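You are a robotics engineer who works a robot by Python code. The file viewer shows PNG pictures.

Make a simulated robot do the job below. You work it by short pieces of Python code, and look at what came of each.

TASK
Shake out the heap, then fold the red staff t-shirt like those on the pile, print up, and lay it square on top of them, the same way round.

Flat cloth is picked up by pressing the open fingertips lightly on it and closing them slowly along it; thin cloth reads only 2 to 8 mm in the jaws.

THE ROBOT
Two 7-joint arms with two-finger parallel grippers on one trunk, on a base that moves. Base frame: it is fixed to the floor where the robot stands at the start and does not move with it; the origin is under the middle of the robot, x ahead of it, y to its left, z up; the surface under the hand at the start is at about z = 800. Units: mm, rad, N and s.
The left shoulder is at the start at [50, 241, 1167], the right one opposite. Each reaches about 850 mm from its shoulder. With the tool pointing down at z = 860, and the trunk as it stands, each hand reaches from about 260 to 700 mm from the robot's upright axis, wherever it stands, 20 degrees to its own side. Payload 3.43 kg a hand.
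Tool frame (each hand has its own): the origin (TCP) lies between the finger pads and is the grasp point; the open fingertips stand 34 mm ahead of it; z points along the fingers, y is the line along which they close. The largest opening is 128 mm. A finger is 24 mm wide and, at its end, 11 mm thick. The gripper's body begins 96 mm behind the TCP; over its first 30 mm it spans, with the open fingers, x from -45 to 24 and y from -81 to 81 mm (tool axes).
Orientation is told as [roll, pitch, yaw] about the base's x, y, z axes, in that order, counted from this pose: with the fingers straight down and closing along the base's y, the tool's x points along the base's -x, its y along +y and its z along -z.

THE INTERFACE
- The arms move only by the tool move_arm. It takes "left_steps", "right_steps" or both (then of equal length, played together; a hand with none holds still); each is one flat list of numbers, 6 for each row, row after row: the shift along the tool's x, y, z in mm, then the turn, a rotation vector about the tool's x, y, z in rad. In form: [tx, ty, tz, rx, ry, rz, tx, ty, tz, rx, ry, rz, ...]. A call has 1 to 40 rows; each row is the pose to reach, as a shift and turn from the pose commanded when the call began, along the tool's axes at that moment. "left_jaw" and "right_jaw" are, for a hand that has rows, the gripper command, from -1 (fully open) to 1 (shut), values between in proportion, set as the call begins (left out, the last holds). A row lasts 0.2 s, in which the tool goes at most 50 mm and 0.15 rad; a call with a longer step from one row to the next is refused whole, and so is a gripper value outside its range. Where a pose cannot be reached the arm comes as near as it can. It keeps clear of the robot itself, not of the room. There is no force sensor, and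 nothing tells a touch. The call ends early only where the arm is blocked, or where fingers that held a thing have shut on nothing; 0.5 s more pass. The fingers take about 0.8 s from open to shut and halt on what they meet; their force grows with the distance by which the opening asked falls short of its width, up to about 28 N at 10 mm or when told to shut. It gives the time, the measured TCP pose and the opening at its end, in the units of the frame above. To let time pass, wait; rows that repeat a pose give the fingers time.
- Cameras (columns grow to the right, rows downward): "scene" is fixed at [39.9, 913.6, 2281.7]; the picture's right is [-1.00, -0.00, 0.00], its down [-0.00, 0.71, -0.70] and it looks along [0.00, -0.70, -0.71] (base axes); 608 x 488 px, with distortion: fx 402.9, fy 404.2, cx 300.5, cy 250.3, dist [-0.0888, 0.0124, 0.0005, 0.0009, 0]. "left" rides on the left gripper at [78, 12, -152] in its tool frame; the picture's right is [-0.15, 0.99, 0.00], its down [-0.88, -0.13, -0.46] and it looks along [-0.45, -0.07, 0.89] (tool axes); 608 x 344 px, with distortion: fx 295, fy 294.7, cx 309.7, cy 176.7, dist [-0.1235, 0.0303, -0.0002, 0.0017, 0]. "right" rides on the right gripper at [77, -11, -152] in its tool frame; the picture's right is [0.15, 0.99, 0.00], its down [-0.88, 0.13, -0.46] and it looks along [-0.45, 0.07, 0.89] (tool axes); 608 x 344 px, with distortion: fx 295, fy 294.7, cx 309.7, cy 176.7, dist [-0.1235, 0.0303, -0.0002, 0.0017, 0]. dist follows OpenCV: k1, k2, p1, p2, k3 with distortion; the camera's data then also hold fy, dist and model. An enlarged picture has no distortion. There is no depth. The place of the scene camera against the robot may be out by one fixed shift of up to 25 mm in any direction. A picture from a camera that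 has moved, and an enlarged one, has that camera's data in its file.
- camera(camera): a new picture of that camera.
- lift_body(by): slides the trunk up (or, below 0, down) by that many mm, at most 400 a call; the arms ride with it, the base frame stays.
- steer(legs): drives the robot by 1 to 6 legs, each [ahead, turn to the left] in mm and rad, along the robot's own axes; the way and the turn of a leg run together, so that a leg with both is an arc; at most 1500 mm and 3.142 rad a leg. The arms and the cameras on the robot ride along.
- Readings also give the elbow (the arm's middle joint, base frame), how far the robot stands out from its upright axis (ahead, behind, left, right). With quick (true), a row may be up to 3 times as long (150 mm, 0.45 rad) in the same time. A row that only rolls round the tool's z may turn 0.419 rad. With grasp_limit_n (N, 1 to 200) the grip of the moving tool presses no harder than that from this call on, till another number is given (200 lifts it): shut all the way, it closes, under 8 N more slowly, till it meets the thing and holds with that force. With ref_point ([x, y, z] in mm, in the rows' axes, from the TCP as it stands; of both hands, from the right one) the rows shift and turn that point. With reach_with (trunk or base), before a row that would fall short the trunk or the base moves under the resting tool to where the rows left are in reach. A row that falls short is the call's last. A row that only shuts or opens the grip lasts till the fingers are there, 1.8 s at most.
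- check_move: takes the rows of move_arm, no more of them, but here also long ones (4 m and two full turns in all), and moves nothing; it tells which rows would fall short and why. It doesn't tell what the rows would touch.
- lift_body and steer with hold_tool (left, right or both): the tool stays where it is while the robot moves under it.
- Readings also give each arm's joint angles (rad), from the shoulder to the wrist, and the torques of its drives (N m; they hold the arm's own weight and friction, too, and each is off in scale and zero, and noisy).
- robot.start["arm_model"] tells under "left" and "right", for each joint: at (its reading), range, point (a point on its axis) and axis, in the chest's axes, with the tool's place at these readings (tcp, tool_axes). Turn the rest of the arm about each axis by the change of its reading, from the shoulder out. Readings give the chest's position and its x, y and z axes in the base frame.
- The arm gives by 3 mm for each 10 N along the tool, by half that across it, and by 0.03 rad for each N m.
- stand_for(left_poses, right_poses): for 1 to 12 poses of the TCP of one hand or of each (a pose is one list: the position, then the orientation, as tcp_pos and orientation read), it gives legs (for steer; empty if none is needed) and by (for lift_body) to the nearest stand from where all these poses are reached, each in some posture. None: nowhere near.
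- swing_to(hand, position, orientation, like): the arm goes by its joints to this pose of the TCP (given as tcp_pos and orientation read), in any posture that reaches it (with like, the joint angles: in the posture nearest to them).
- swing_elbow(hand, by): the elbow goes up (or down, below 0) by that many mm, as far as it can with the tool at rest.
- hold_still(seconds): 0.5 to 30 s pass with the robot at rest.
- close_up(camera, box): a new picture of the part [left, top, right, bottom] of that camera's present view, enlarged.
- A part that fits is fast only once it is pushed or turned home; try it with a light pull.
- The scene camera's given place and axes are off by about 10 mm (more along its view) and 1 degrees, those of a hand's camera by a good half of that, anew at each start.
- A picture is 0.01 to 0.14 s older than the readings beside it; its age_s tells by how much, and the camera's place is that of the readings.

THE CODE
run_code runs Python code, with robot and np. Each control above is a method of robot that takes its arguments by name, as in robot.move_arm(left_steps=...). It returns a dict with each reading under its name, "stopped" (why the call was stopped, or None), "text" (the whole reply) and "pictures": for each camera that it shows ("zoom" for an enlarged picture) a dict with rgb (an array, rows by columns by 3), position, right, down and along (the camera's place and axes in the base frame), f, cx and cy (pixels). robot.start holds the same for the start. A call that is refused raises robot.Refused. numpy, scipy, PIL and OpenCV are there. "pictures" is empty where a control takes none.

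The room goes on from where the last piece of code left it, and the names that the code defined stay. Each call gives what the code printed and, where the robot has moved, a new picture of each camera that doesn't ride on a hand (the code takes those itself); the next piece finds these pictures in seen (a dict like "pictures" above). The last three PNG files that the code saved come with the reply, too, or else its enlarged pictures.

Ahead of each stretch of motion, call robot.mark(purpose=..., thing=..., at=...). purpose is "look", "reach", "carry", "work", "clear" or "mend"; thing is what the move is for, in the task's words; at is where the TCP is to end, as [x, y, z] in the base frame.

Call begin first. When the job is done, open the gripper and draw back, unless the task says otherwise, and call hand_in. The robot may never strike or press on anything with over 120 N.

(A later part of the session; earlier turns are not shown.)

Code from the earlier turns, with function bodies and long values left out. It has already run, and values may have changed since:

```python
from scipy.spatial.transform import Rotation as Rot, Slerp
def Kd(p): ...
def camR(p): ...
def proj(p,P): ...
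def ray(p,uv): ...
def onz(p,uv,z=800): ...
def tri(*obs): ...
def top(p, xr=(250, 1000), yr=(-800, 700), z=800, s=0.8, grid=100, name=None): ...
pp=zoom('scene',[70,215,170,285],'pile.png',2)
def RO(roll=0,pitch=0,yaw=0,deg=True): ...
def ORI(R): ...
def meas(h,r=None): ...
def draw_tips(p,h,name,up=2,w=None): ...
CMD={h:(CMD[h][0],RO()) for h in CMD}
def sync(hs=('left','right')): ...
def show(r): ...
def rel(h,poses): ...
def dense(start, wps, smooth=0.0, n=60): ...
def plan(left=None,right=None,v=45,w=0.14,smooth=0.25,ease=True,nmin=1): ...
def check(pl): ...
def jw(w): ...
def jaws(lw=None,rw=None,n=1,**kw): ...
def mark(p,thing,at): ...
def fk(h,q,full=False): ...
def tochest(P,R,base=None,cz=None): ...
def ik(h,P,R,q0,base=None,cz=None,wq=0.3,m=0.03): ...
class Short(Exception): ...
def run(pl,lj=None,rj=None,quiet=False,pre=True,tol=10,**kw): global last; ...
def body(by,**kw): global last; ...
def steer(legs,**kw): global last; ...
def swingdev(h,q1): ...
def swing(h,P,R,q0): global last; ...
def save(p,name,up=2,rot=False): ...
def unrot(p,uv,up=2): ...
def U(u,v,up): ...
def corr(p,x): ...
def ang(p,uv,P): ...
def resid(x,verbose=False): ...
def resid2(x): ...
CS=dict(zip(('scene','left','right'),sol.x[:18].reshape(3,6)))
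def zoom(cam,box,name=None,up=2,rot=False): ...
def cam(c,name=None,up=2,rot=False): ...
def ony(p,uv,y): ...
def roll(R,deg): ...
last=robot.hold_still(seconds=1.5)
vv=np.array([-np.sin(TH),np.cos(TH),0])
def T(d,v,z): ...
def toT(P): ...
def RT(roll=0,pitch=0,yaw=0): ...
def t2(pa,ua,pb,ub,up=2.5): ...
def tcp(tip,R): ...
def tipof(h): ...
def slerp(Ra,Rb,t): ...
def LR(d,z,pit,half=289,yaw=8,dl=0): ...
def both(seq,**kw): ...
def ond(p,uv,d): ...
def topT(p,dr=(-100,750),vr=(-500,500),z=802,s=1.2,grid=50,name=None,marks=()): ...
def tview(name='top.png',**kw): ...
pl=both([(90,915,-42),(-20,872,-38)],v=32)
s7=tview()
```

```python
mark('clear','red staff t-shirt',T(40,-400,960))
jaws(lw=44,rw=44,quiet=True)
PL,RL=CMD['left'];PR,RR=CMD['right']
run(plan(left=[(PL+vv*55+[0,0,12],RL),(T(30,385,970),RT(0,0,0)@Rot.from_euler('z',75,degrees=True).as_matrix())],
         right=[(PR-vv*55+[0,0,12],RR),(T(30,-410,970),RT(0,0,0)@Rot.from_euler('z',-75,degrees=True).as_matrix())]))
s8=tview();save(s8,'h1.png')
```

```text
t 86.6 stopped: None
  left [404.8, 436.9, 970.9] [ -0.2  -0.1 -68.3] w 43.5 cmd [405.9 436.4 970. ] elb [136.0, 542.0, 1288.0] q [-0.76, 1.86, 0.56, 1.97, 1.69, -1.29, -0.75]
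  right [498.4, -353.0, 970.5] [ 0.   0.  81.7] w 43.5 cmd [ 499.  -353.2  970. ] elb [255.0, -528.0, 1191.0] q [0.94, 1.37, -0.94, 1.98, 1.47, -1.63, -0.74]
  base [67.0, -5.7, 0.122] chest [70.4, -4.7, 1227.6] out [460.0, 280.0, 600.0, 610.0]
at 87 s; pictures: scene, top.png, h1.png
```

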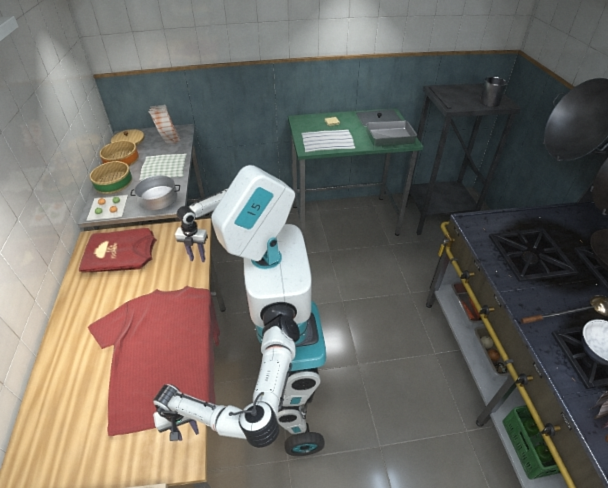

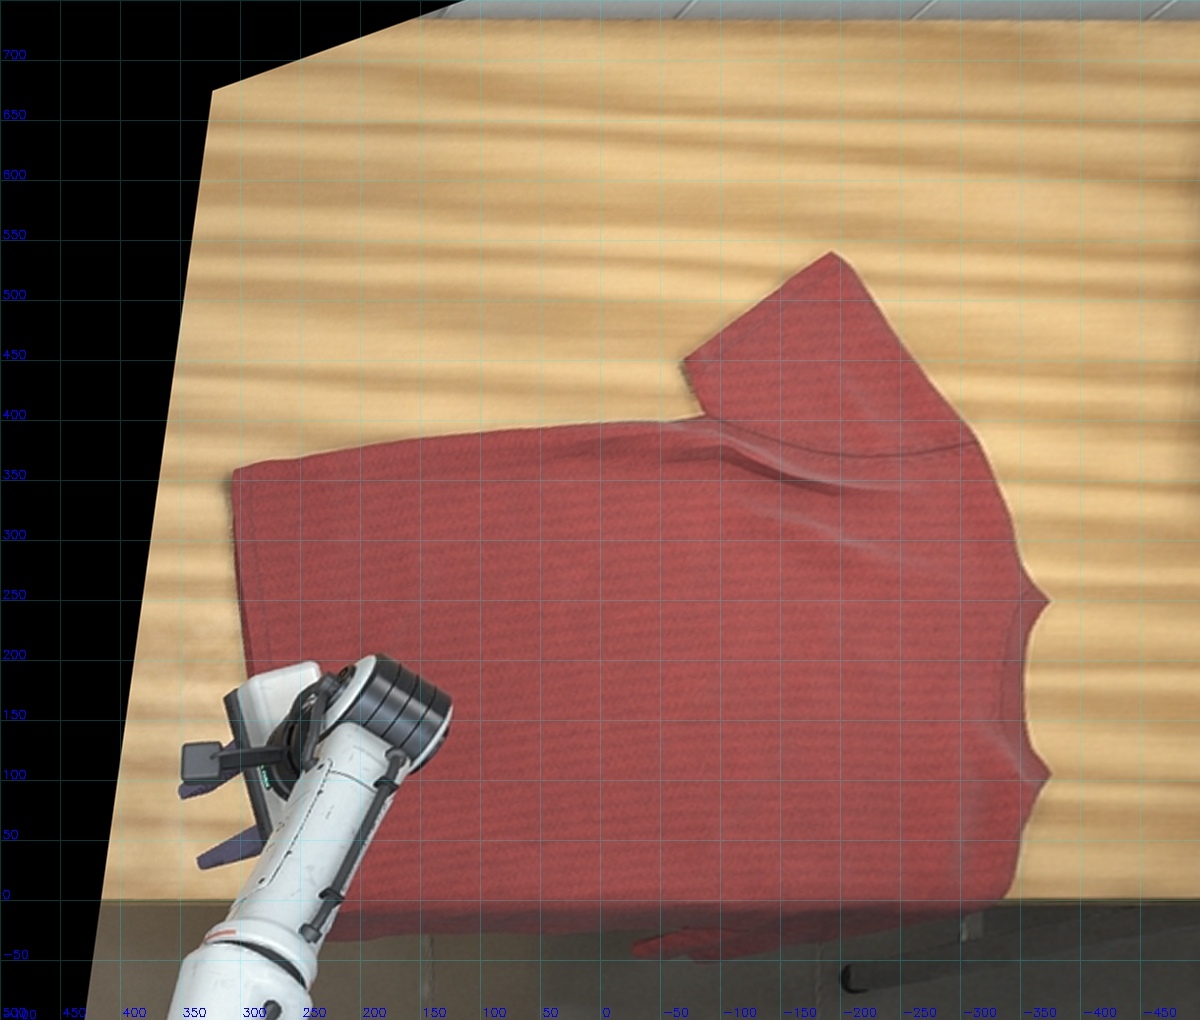

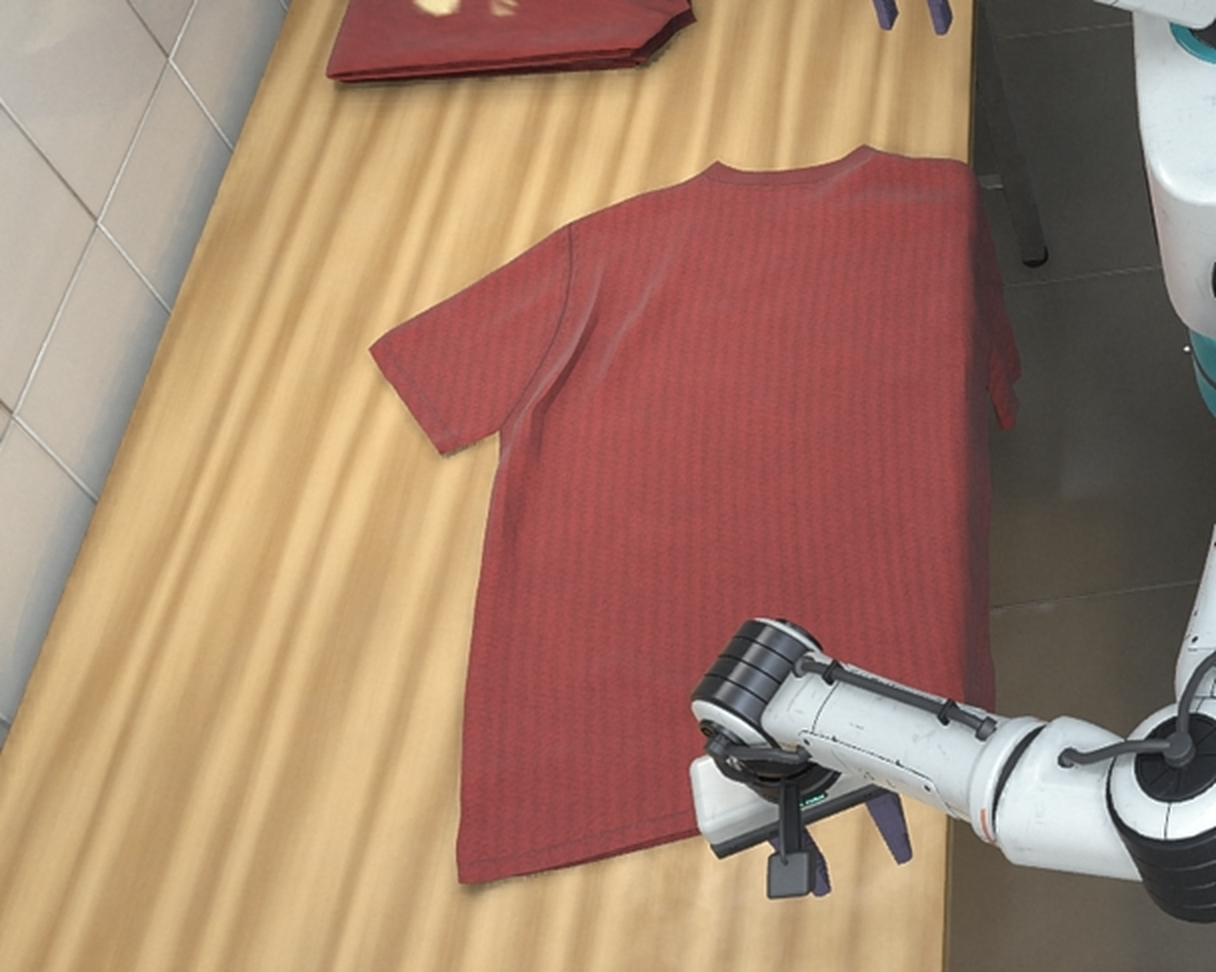

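```python
def low_off(R):  # lowest fingertip corner below the tip centre
    return 12*abs(R[2,0])
def pinch(d,v,z,R):
    # (d,v) = where the lowest fingertip edge meets height z
    c=T(d,v,z)-R[:,0]*(-12*np.sign(R[2,0]) if abs(R[2,0])>0.05 else 0)
    return tcp(c,R)
RLg=RT(0,0,-85);RRg=RT(0,-30,38)
mark('reach','far hem corner and sleeve of the red staff t-shirt',pinch(345,290,860,RLg)[0])
steer([[168,0]])
print(toT(last['robot x, y, heading'][:2]+[0]))
for nm,h,(P,R) in[('L','left',pinch(345,290,800,RLg)),('Lpull','left',tcp(T(495,275,815),RT(0,0,-90))),('R','right',pinch(508,-193,800,RRg)),('Rpull','right',tcp(T(610,-215,815),RT(0,-52,25))),
   ('Lnear','left',tcp(T(60,270,800),RT(0,0,-90))),('Rnear','right',tcp(T(25,-270,800),RT(0,0,90))),('Rnear','right',tcp(T(25,-270,800),RT(0,0,-38)))]:
    q,e=ik(h,P,R,[1.2,1.0,-1.1,1.6,1.5,-1.5,0]);print(nm,q.round(2).tolist(),round(e,1))
```

```text
t 88.3 stopped: None
  left [574.3, 455.4, 970.2] [ -0.1   0.  -68.6] w 43.5 cmd [574.3 455.4 970.2] elb [305.0, 562.0, 1288.0] q [-0.76, 1.86, 0.56, 1.97, 1.69, -1.29, -0.75]
  right [665.0, -334.5, 969.4] [-0.1  0.1 81.5] w 43.5 cmd [ 665.  -334.5  969.4] elb [420.0, -509.0, 1191.0] q [0.94, 1.37, -0.94, 1.98, 1.46, -1.63, -0.74]
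  base [238.0, 16.0, 0.116] chest [238.1, 15.5, 1227.6] out [460.0, 280.0, 600.0, 610.0]
[-186.   -12.8    0. ]
L [1.13, 0.75, -1.36, 1.3, 1.29, -1.39, -0.94] 0.0
Lpull [1.31, 0.13, -1.17, 0.13, 1.17, -1.27, -1.58] 24.6
R [1.1, 0.4, -1.19, 0.8, 1.32, -0.9, -0.38] 0.0
Rpull [1.05, 0.22, -0.92, 0.35, 1.59, -0.48, -0.85] 0.0
Lnear [0.82, 1.34, -1.49, 2.41, 0.95, -1.28, -0.41] 0.0
Rnear [0.23, 1.21, -0.93, 2.48, 0.83, -1.49, -0.41] 7.3
Rnear [0.19, 1.2, -0.9, 2.48, 0.83, -1.5, 1.81] 7.4
at 88 s; pictures: scene
```

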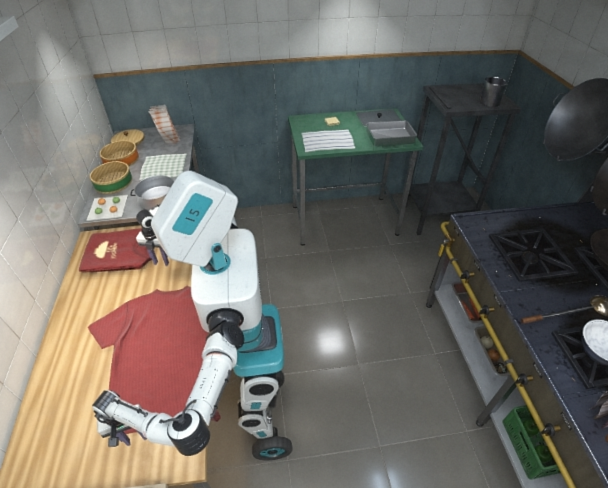

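```python
PLh=pinch(345,290,865,RLg)[0]
try: swing('left',PLh,RLg,[1.2,0.85,-1.36,1.4,1.29,-1.39,-0.94])
except robot.Refused as e: print(e)
PRg=pinch(508,-193,800,RRg)[0]
run(plan(right=[(PRg-75*RRg[:,2],RRg)]),rj=jw(48))
l9=zoom('left',[190,40,450,230],'h1.png',2.2);r9=zoom('right',[170,40,430,230],'h2.png',2.2)
```

```text
swing [1.24, 0.8, -1.35, 1.39, 1.35, -1.51, -0.91] 0.0 (np.float64(104.42383752402972), np.float64(42.610939063573994))
t 93.7 stopped: None
  left [729.6, 378.9, 898.9] [  0.1   0.  -77.8] w 43.5 cmd [574.3 455.4 970.2] elb [493.0, 446.0, 1309.0] q [-1.18, 2.58, 0.56, 1.4, 2.14, -0.91, -1.01]
  right [665.1, -334.5, 969.6] [-0.1  0.1 81.5] w 43.5 cmd [ 665.  -334.5  969.4] elb [421.0, -509.0, 1187.0] q [0.94, 1.37, -0.93, 1.98, 1.47, -1.64, -0.74]
  base [237.2, 11.7, 0.114] chest [238.1, 15.5, 1222.7] out [600.0, 280.0, 470.0, 610.0]
t 97.3 stopped: None
  left [729.7, 379.0, 898.9] [  0.1   0.  -77.8] w 43.5 cmd [729.9 378.9 899. ] elb [493.0, 446.0, 1309.0] q [-1.18, 2.58, 0.56, 1.4, 2.14, -0.91, -1.01]
  right [916.0, -112.5, 900.6] [  0.1 -29.8  44.9] w 48.3 cmd [ 916.9 -112.8  900.4] elb [569.0, -338.0, 1087.0] q [1.01, 0.55, -0.91, 1.17, 1.13, -1.16, -0.26]
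  base [237.2, 11.7, 0.114] chest [238.1, 15.5, 1222.7] out [700.0, 280.0, 470.0, 460.0]
at 97 s; pictures: scene, h1.png, h2.png
```

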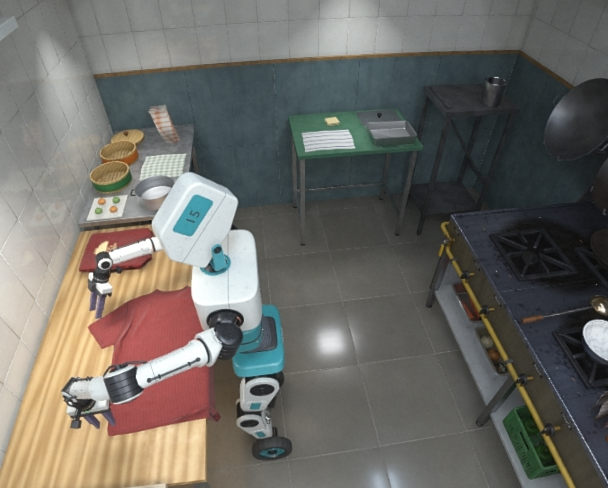

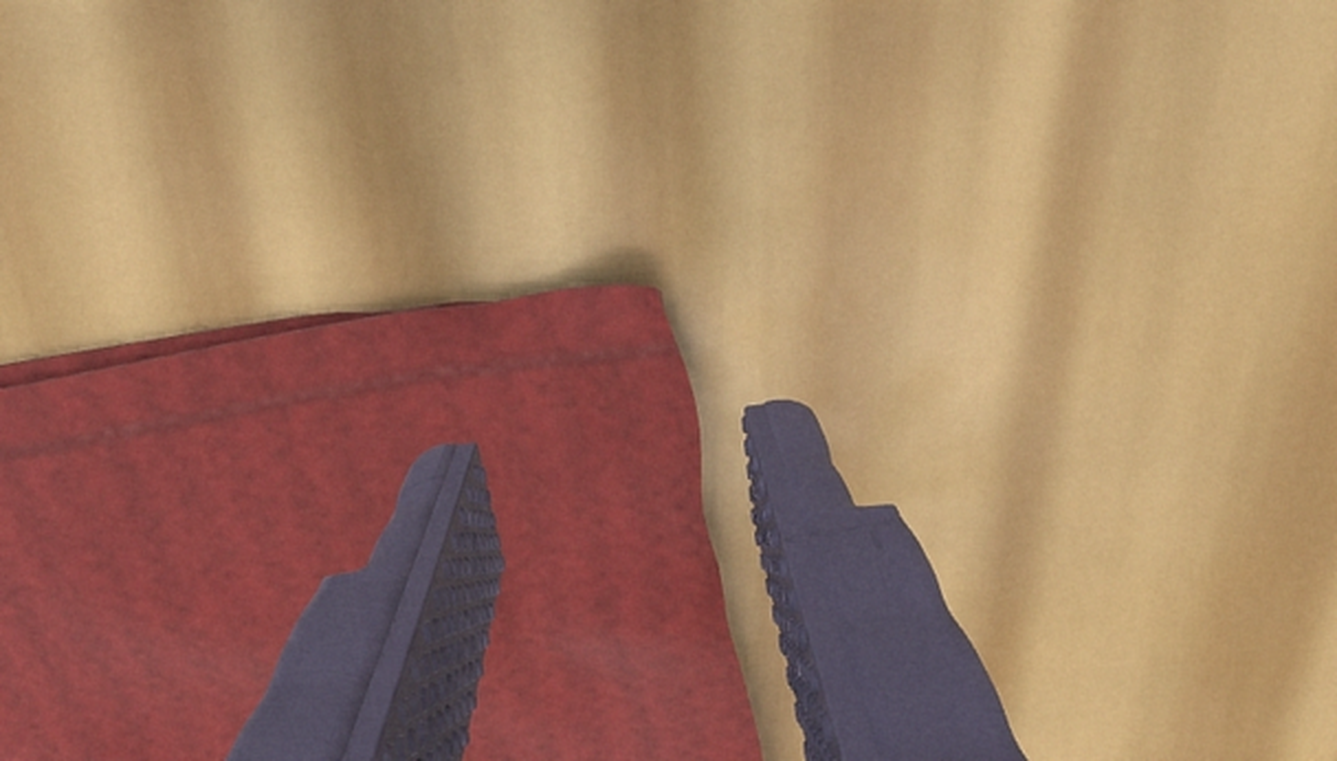

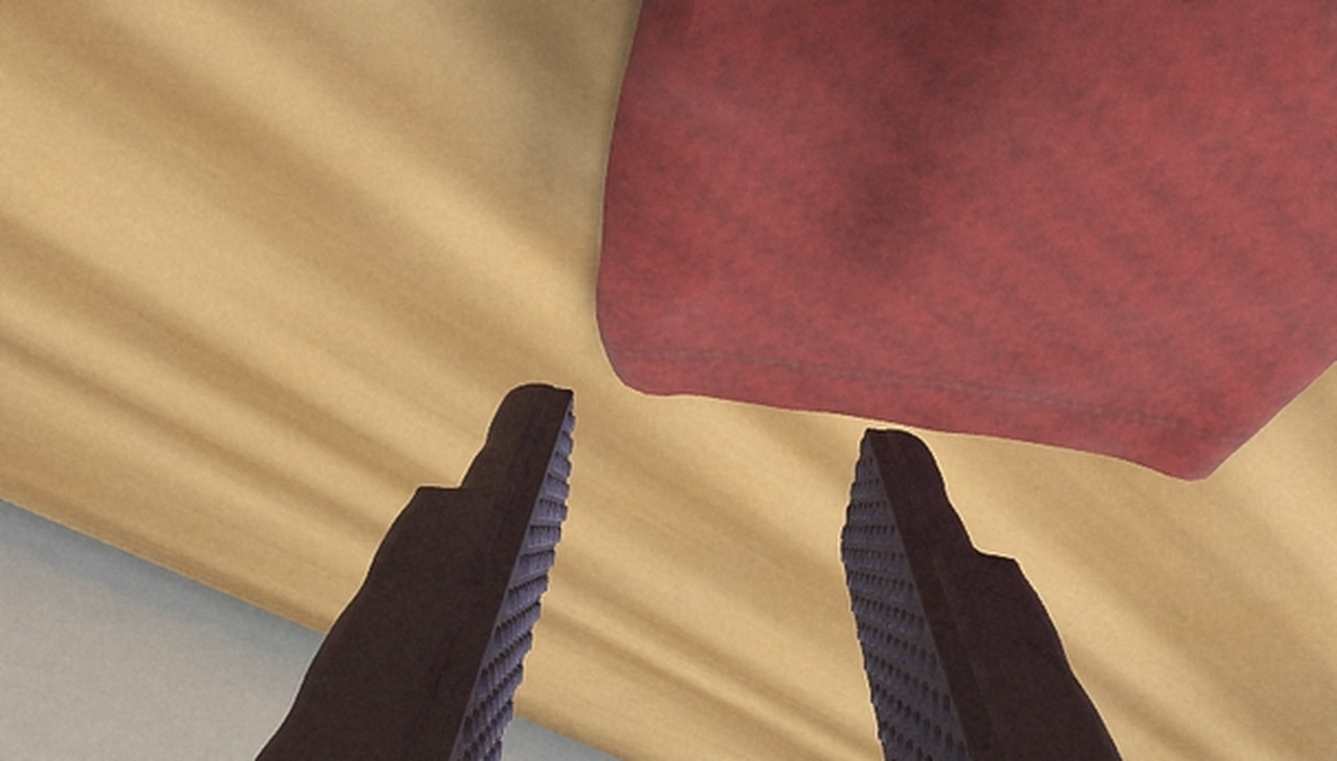

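```python
res=[]
for d in(345,250,150):
  for v in(290,360):
    for z in(900,980,1060,1150):
      for q0 in([1.2,0.85,-1.36,1.4,1.29,-1.39,-0.94],[1.7,0.9,-1.9,1.4,1.8,-1.39,-0.94],[0.8,0.7,-0.8,1.4,1.,-1.39,-0.94]):
        q,e=ik('left',T(d,v,z),RLg,q0)
        if e<1:
            dv,sk,_=swingdev('left',q);res.append((d,v,z,round(dv),round(sk),q.round(2).tolist()))
for r in res:
    if r[3]<190 and r[4]<25: print(r)
qodd=last['left_joint angles']
for cz in(1150,1080,1020):
  for nm,(P,R) in[('L',pinch(345,290,800,RLg)),('Lpull',tcp(T(495,275,815),roll(RT(0,-35,0),90))),('Lend',tcp(T(320,275,820),roll(RT(0,-45,0),90)))]:
    q,e=ik('left',P,R,qodd,cz=cz,m=0.0);print(cz,nm,q.round(2).tolist(),round(e,1))
```

```text
(150, 360, 980, 161, 0, [0.76, 1.47, -0.75, 2.19, 1.52, -1.63, -0.8])
(150, 360, 1060, 173, 0, [1.42, 1.46, -1.15, 2.16, 1.71, -1.81, -0.78])
(150, 360, 1060, 141, 0, [0.92, 1.41, -0.6, 2.16, 1.67, -1.9, -0.76])
1150 L [-1.15, 2.57, 0.56, 1.42, 2.14, -0.92, -1.02] 2.9
1150 Lpull [-1.15, 2.57, 0.5, 1.51, 1.29, -0.36, -0.35] 23.6
1150 Lend [-1.08, 2.24, 0.39, 2.24, 0.21, -0.86, 0.48] 0.0
1080 L [-1.01, 2.55, 0.58, 1.44, 2.19, -1.07, -1.03] 0.0
1080 Lpull [-1.09, 2.57, 0.6, 1.46, 1.54, -0.53, -0.61] 0.0
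1080 Lend [-0.82, 2.13, 0.4, 2.33, 0.51, -0.85, 0.2] 0.0
1020 L [-0.91, 2.54, 0.61, 1.43, 2.23, -1.19, -1.06] 0.0
1020 Lpull [-0.95, 2.57, 0.59, 1.47, 1.72, -0.6, -0.76] 0.0
1020 Lend [-0.58, 2.11, 0.39, 2.36, 0.8, -0.84, -0.0] 0.0
at 97 s; pictures: none, as the robot has not moved
```

```python
def pT(p,uv,up,z=803): return toT(onz(p,U(*uv,up),z))[:2]
print('left',[pT(l9,uv,2.2,805) for uv in[(660,290),(700,420),(765,760),(0,367),(500,300)]])
print('right',[pT(r9,uv,2.2,805) for uv in[(645,393),(597,320),(610,150),(640,0),(1200,480),(900,425)]])
body(-150,hold_tool='both')
print(toT(tipof('left')),toT(tipof('right')))
```

```text
left [array([355. , 309.1]), array([362.9, 279.9]), array([378.2, 186.2]), array([212.6, 299.1]), array([321.3, 308.5])]
right [array([ 540.9, -183.8]), array([ 530.3, -208. ]), array([ 492.6, -236.2]), array([ 465.4, -252.5]), array([455.9, -65.5]), array([ 500.9, -133.4])]
t 100.0 stopped: None
  left [729.9, 379.1, 899.9] [  0.    0.  -77.8] w 43.5 cmd [729.9 379.1 899.9] elb [452.0, 474.0, 1199.0] q [-1.01, 2.44, 0.85, 1.42, 2.05, -1.33, -0.97]
  right [915.8, -112.3, 901.7] [  0.  -30.   44.9] w 48.3 cmd [ 915.8 -112.3  901.7] elb [591.0, -345.0, 1008.0] q [1.25, 0.58, -0.9, 1.25, 1.23, -1.42, -0.16]
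  base [237.2, 11.7, 0.114] chest [238.1, 15.5, 1079.0] out [700.0, 280.0, 500.0, 470.0]
[345.  290.2 865.9] [ 485.5 -209.   872.3]
at 100 s; pictures: scene
```

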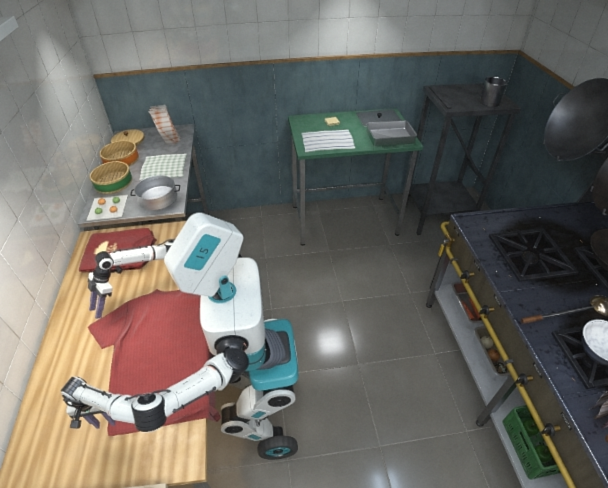

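```python
gl=pinch(345,292,799.5,RLg);gr=pinch(509,-197,799.5,RRg)
mark('reach','far hem corner and sleeve of the red staff t-shirt',gr[0])
tq0=(last['left_joint torques'],last['right_joint torques'])
run(plan(left=[(gl[0]+[0,0,14],RLg),gl],right=[(gr[0]+[0,0,14],RRg),gr],v=22,smooth=0),lj=jw(47))
print(np.array(last['left_joint torques'])-tq0[0],np.array(last['right_joint torques'])-tq0[1])
zoom('left',[220,90,420,230],'h1.png',1.6)
jaws(lw=0,rw=0,grasp_limit_n=7)
zoom('left',[220,90,420,230],'h2.png',1.6);zoom('right',[200,90,400,230],'h3.png',1.6)
```

```text
t 101.5 stopped: None
  left [729.8, 379.9, 836.5] [ -0.1   0.1 -78.3] w 46.5 cmd [729.6 380.9 833.5] elb [464.0, 474.0, 1174.0] q [-1.12, 2.44, 0.82, 1.43, 2.0, -1.2, -0.96]
  right [945.2, -90.4, 836.9] [  0.2 -30.2  44.5] w 48.3 cmd [945.  -90.2 834.9] elb [598.0, -309.0, 988.0] q [1.2, 0.46, -0.93, 1.04, 1.17, -1.27, -0.25]
  base [237.2, 11.7, 0.114] chest [237.3, 15.3, 1079.3] out [730.0, 280.0, 500.0, 440.0]
[-2.8 -1.1 -1.6  0.8  0.1  0.2 -0. ] [-1.1 -0.1 -1.6  0.3 -0.3 -0.4  0. ]
t 105.0 stopped: None
  left [729.5, 379.8, 836.5] [ -0.1  -0.1 -78.6] w 4.8 cmd [729.6 380.9 833.5] elb [464.0, 475.0, 1174.0] q [-1.12, 2.44, 0.82, 1.44, 2.0, -1.2, -0.97]
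  right [944.8, -90.2, 837.1] [ -0.2 -30.3  44.8] w 3.6 cmd [945.  -90.2 834.9] elb [598.0, -310.0, 987.0] q [1.2, 0.46, -0.93, 1.05, 1.16, -1.27, -0.25]
  base [237.2, 11.7, 0.114] chest [237.2, 15.1, 1079.0] out [720.0, 280.0, 500.0, 440.0]
at 105 s; pictures: scene, h1.png, h2.png, h3.png
```

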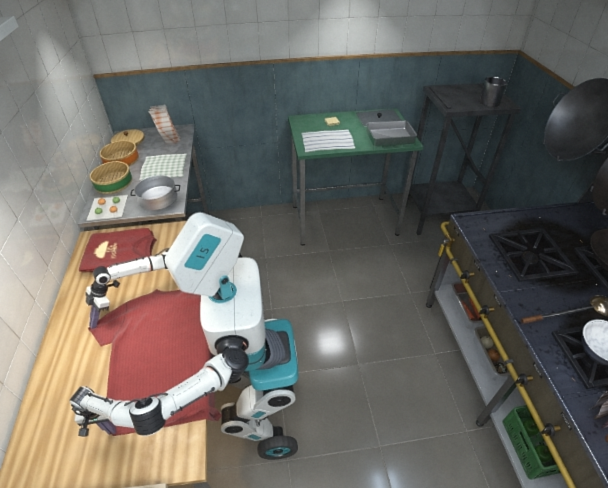

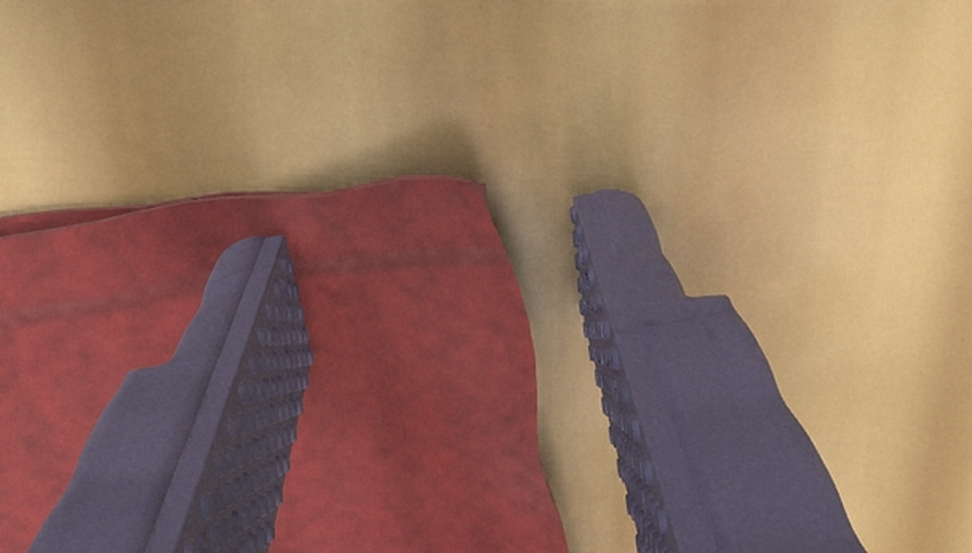

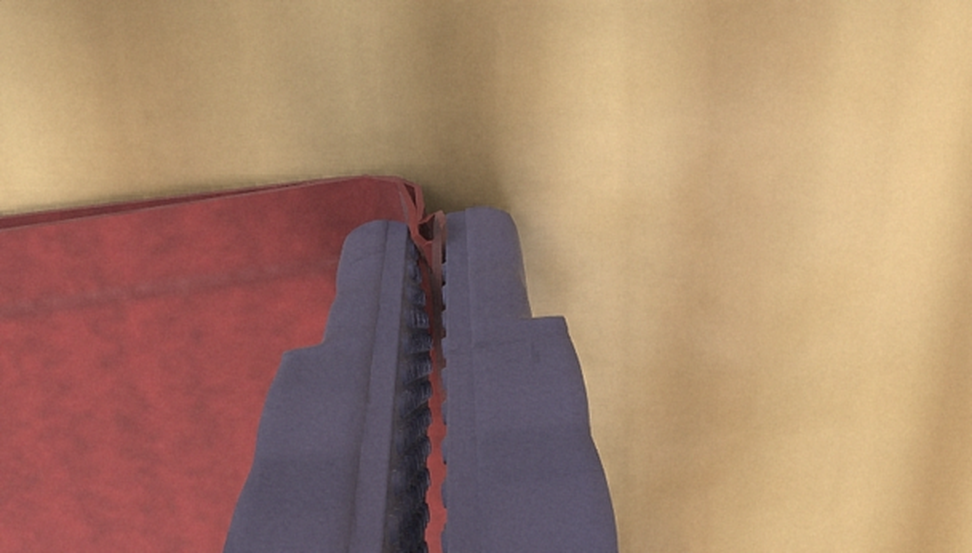

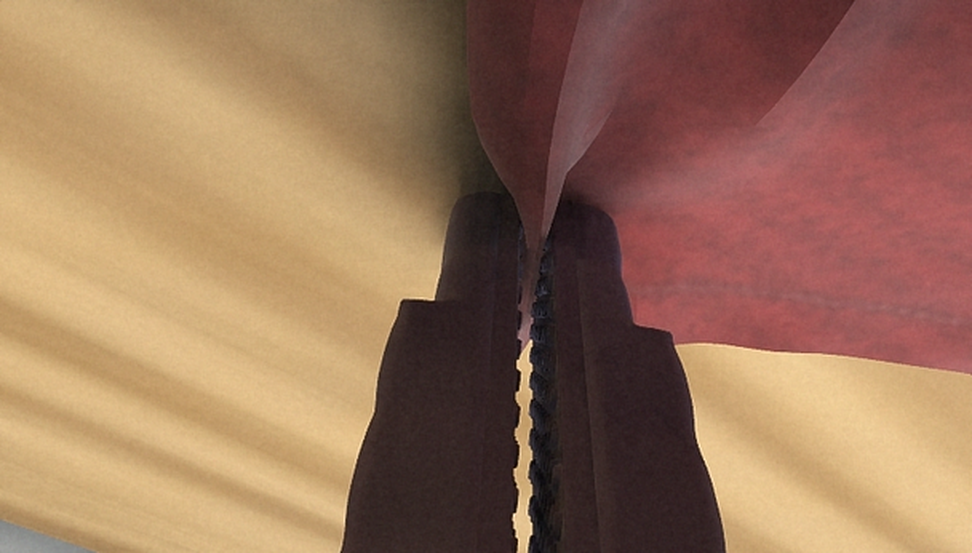

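```python
tl,tr=toT(tipof('left')),toT(tipof('right'));print(tl,tr)
RLp=roll(RT(0,-35,0),90);RRp=RT(0,-48,30)
wl=[tcp(T(tl[0]+15,tl[1],814),CMD['left'][1]),tcp(T(490,277,818),RLp)]
wr=[tcp(T(tr[0]+8,tr[1],818),CMD['right'][1]),tcp(T(618,-214,822),RRp)]
mark('work','smooth the red staff t-shirt onto the table',wr[-1][0])
run(plan(left=wl,right=wr,v=22),lj=1,rj=1,grasp_limit_n=200)
s9=tview();save(s9,'h1.png')
```

```text
[345.  292.  799.5] [ 517.2 -190.6  805.5]
t 108.0 stopped: None
  left [855.2, 381.3, 845.0] [ 34.9   0.  -83.6] w 3.0 cmd [856.  380.6 845.9] elb [472.0, 467.0, 1174.0] q [-1.13, 2.48, 0.72, 1.49, 1.46, -0.62, -0.62]
  right [1039.5, -105.4, 843.7] [  0.2 -47.9  36.3] w 3.6 cmd [1039.7 -104.8  844.8] elb [606.0, -277.0, 985.0] q [1.2, 0.35, -0.79, 0.69, 1.19, -0.9, -0.46]
  base [237.2, 11.7, 0.114] chest [238.0, 15.5, 1079.1] out [820.0, 280.0, 490.0, 400.0]
at 108 s; pictures: scene, top.png, h1.png
```

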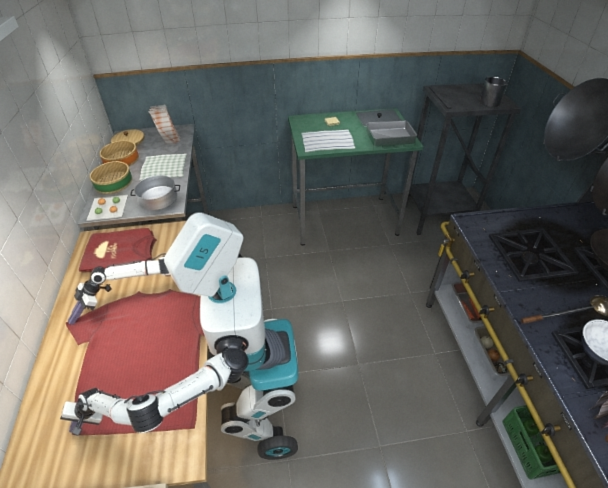

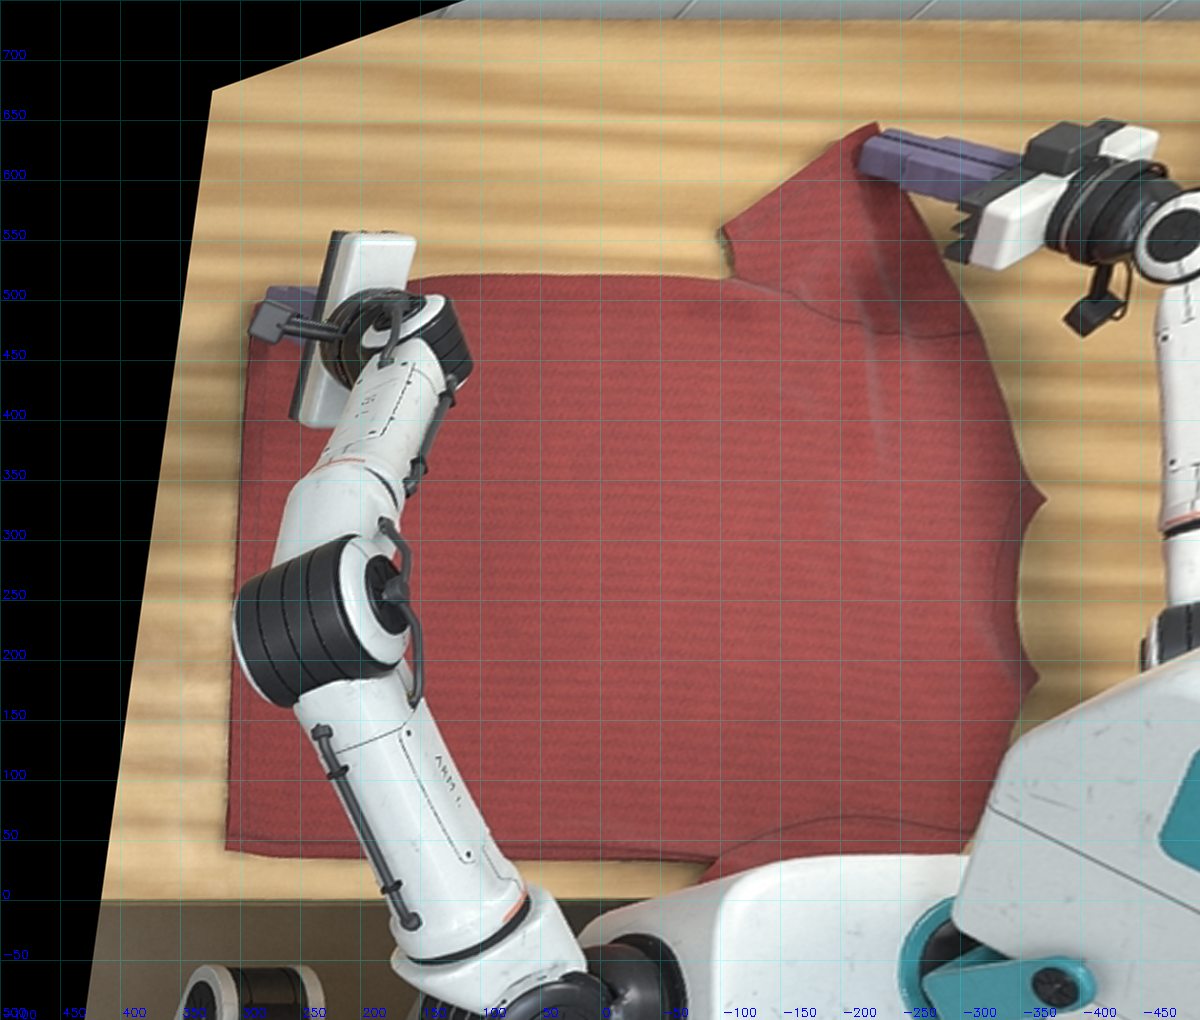

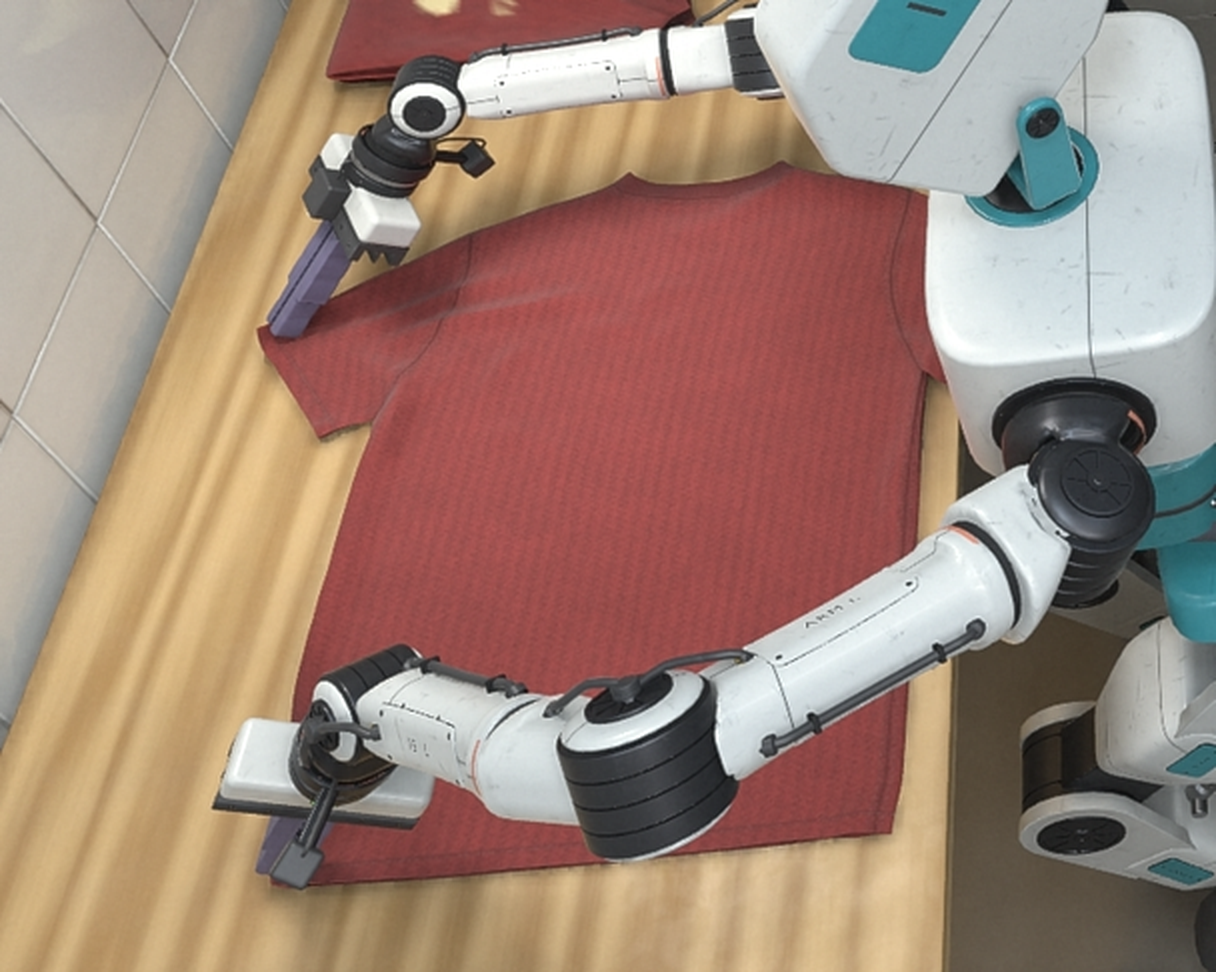

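```python
zoom('left',[170,60,450,260],'h1.png',2)
ppc=corr(pp,CS['scene'])
topT(ppc,dr=(250,720),vr=(-860,-440),z=824,s=2.2,name='h2.png')
```

```text
at 108 s; pictures: h1.png, h2.png
```

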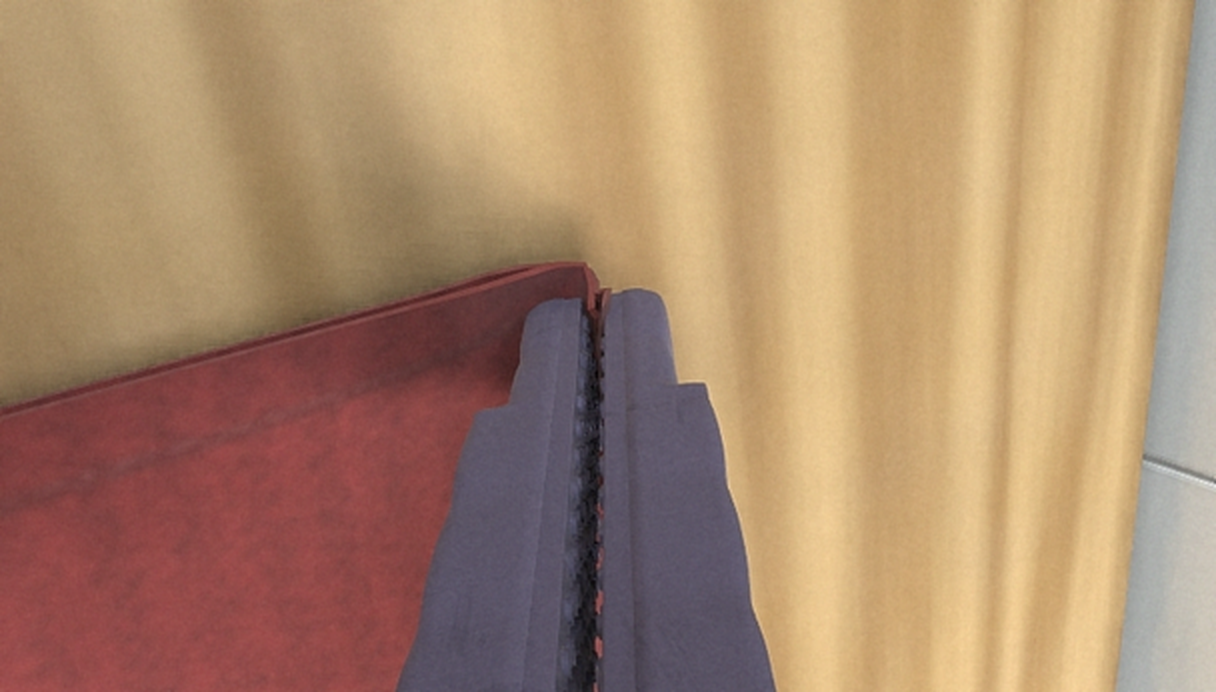

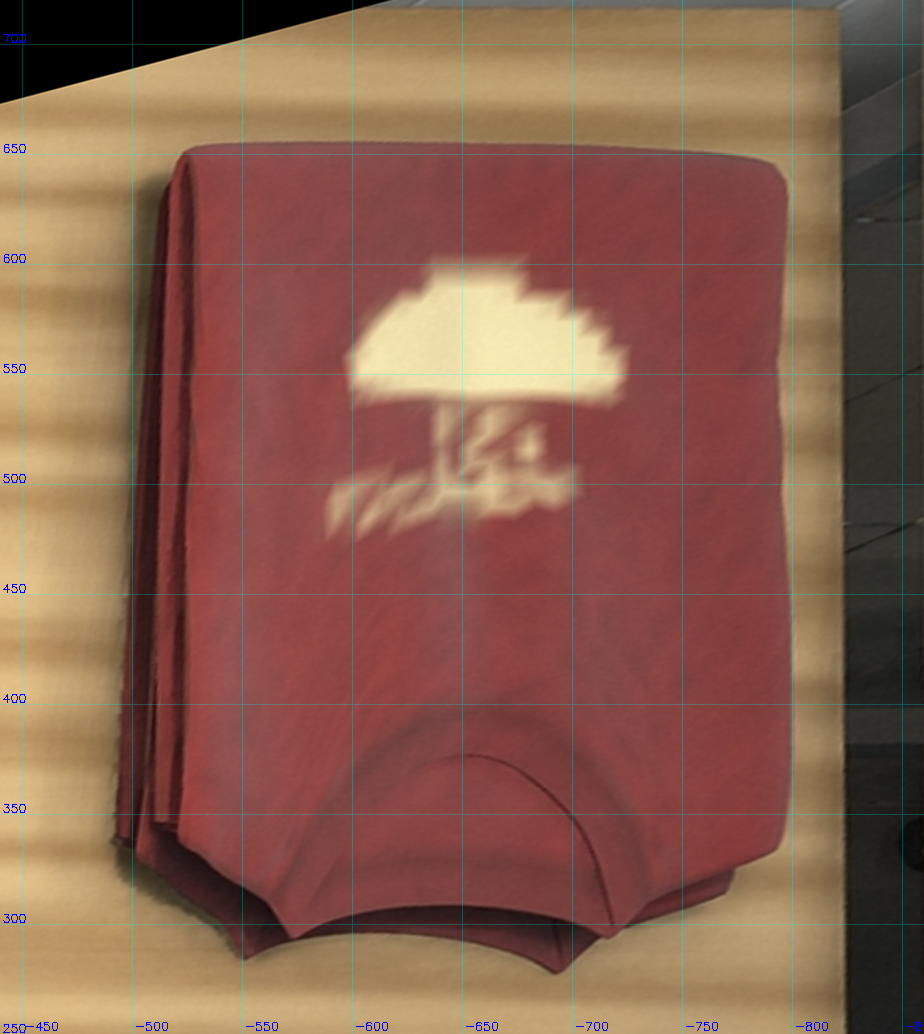

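```python
def arc(h,end,H,Rend,n=10,Rmid=None,p=1.0):
    s=toT(tipof(h));e=np.array(end,float);R0=CMD[h][1];W=[]
    for t in np.linspace(0,1,n+1)[1:]:
        f=(1-np.cos(np.pi*t))/2;P=s+(e-s)*f;P[2]+=H*np.sin(np.pi*t)**p
        R=slerp(R0,Rend,t) if Rmid is None else (slerp(R0,Rmid,2*t) if t<=.5 else slerp(Rmid,Rend,2*t-1))
        W.append(tcp(T(*P),R))
    return W
wl=arc('left',(354,283,820),48,roll(RT(0,-48,0),90),p=1.2)
wr=arc('right',(198,-198,824),155,RT(0,-24,8),p=1.3)
mark('work','fold the far side of the red staff t-shirt',wr[-1][0])
run(plan(left=wl,right=wr,v=30))
s10=tview();save(s10,'h1.png')
```

```text
t 112.7 stopped: None
  left [713.5, 371.4, 842.3] [ 47.8  -0.2 -83.7] w 3.0 cmd [714.5 370.  842.8] elb [368.0, 541.0, 1160.0] q [-0.94, 2.08, 0.52, 2.23, 0.47, -0.81, 0.13]
  right [627.5, -126.1, 854.6] [  0.3 -24.1  14.6] w 3.6 cmd [ 627.6 -126.5  855.1] elb [511.0, -435.0, 974.0] q [0.95, 0.93, -0.96, 2.51, 1.01, -1.77, 1.19]
  base [237.2, 11.7, 0.114] chest [238.0, 15.4, 1080.1] out [550.0, 280.0, 580.0, 550.0]
at 113 s; pictures: scene, top.png, h1.png
```

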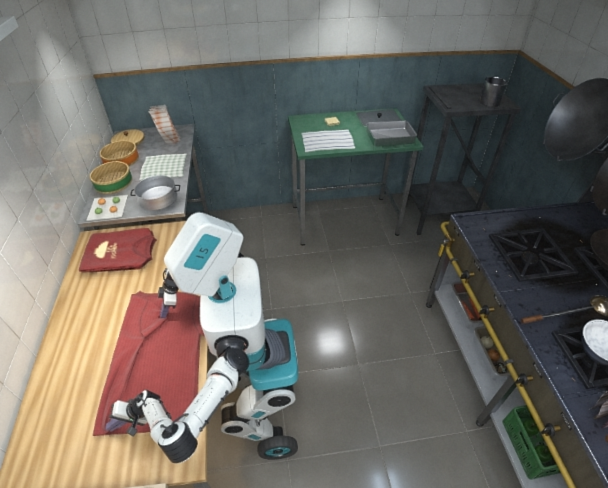

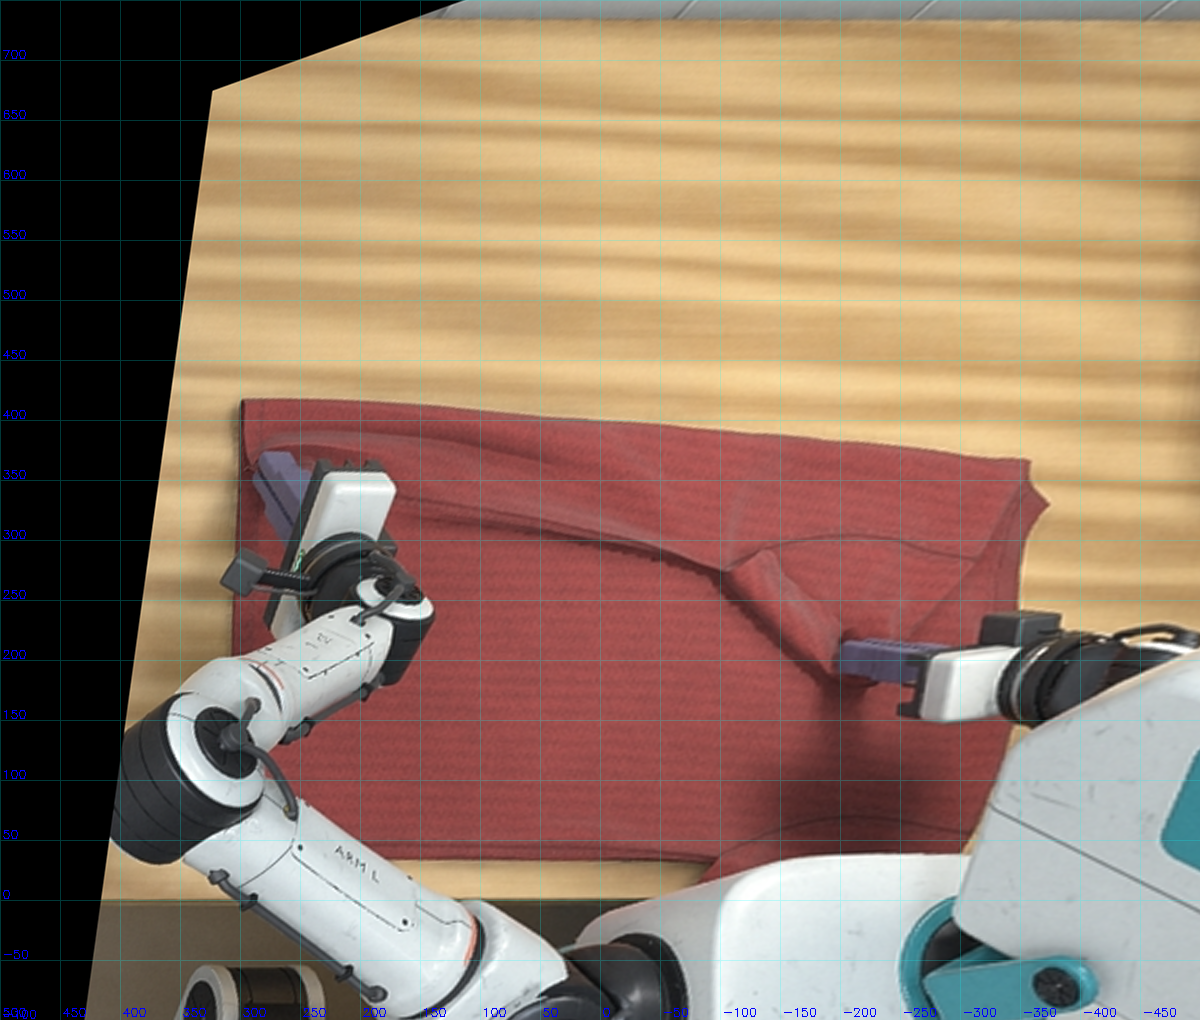

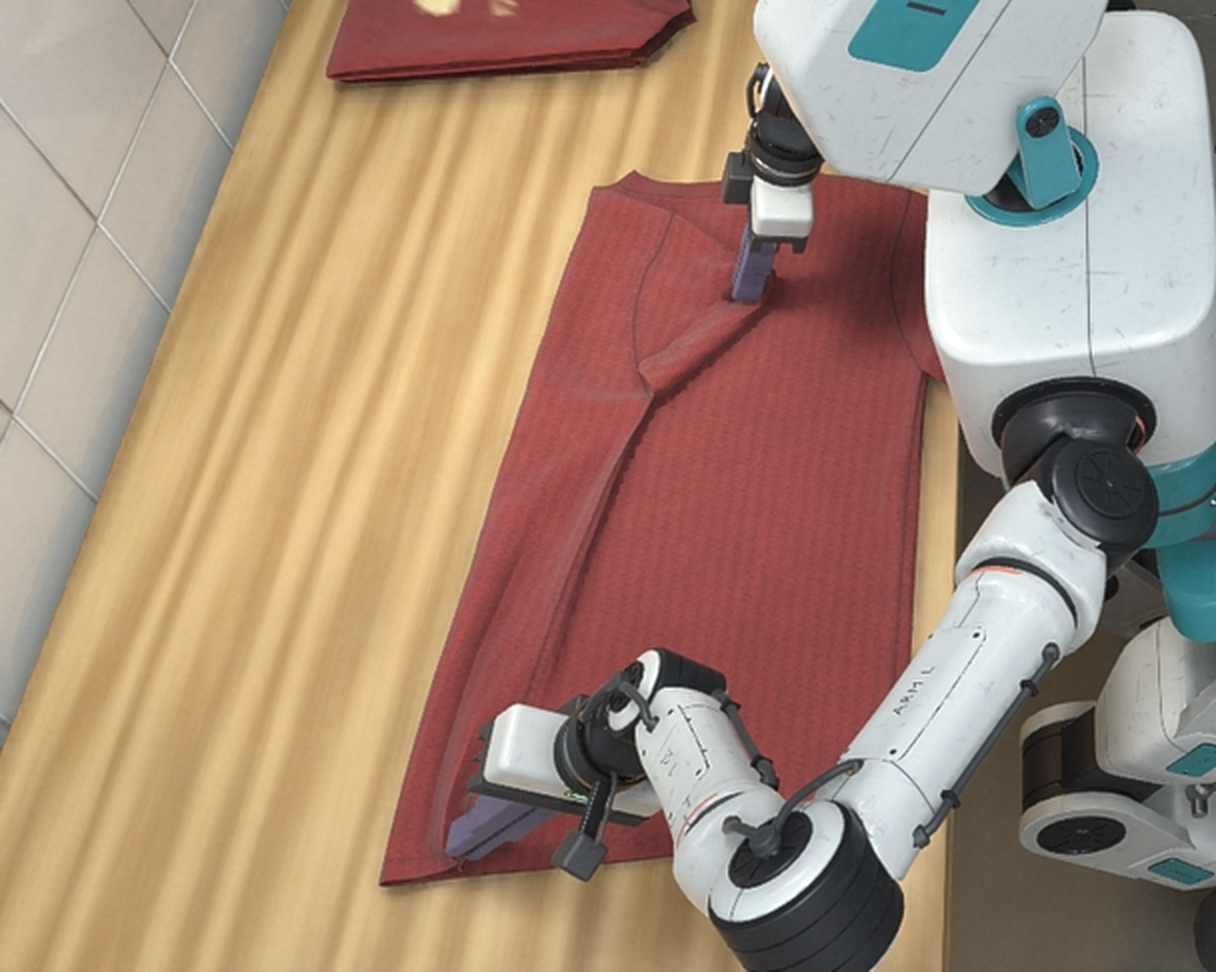

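```python
Rr=RT(0,-26,8)
wr=[tcp(T(*p),Rr) for p in[(300,-198,935),(410,-196,1000),(428,-198,985),(345,-208,915),(250,-216,866),(262,-217,824)]]
mark('mend','fold the far side of the red staff t-shirt',wr[-1][0])
run(plan(right=wr,v=30,smooth=0.2))
s10=tview();save(s10,'h1.png')
```

```text
t 117.3 stopped: None
  left [713.8, 371.4, 842.0] [ 47.8  -0.2 -83.7] w 3.0 cmd [714.5 370.  842.8] elb [368.0, 541.0, 1160.0] q [-0.94, 2.08, 0.52, 2.23, 0.48, -0.81, 0.13]
  right [692.5, -138.0, 853.4] [  0.2 -26.   14.7] w 3.6 cmd [ 692.4 -138.2  854.6] elb [511.0, -447.0, 1001.0] q [1.08, 0.99, -1.08, 2.31, 1.02, -1.58, 1.05]
  base [237.2, 11.7, 0.114] chest [238.1, 15.4, 1078.9] out [550.0, 280.0, 580.0, 560.0]
at 117 s; pictures: scene, top.png, h1.png
```

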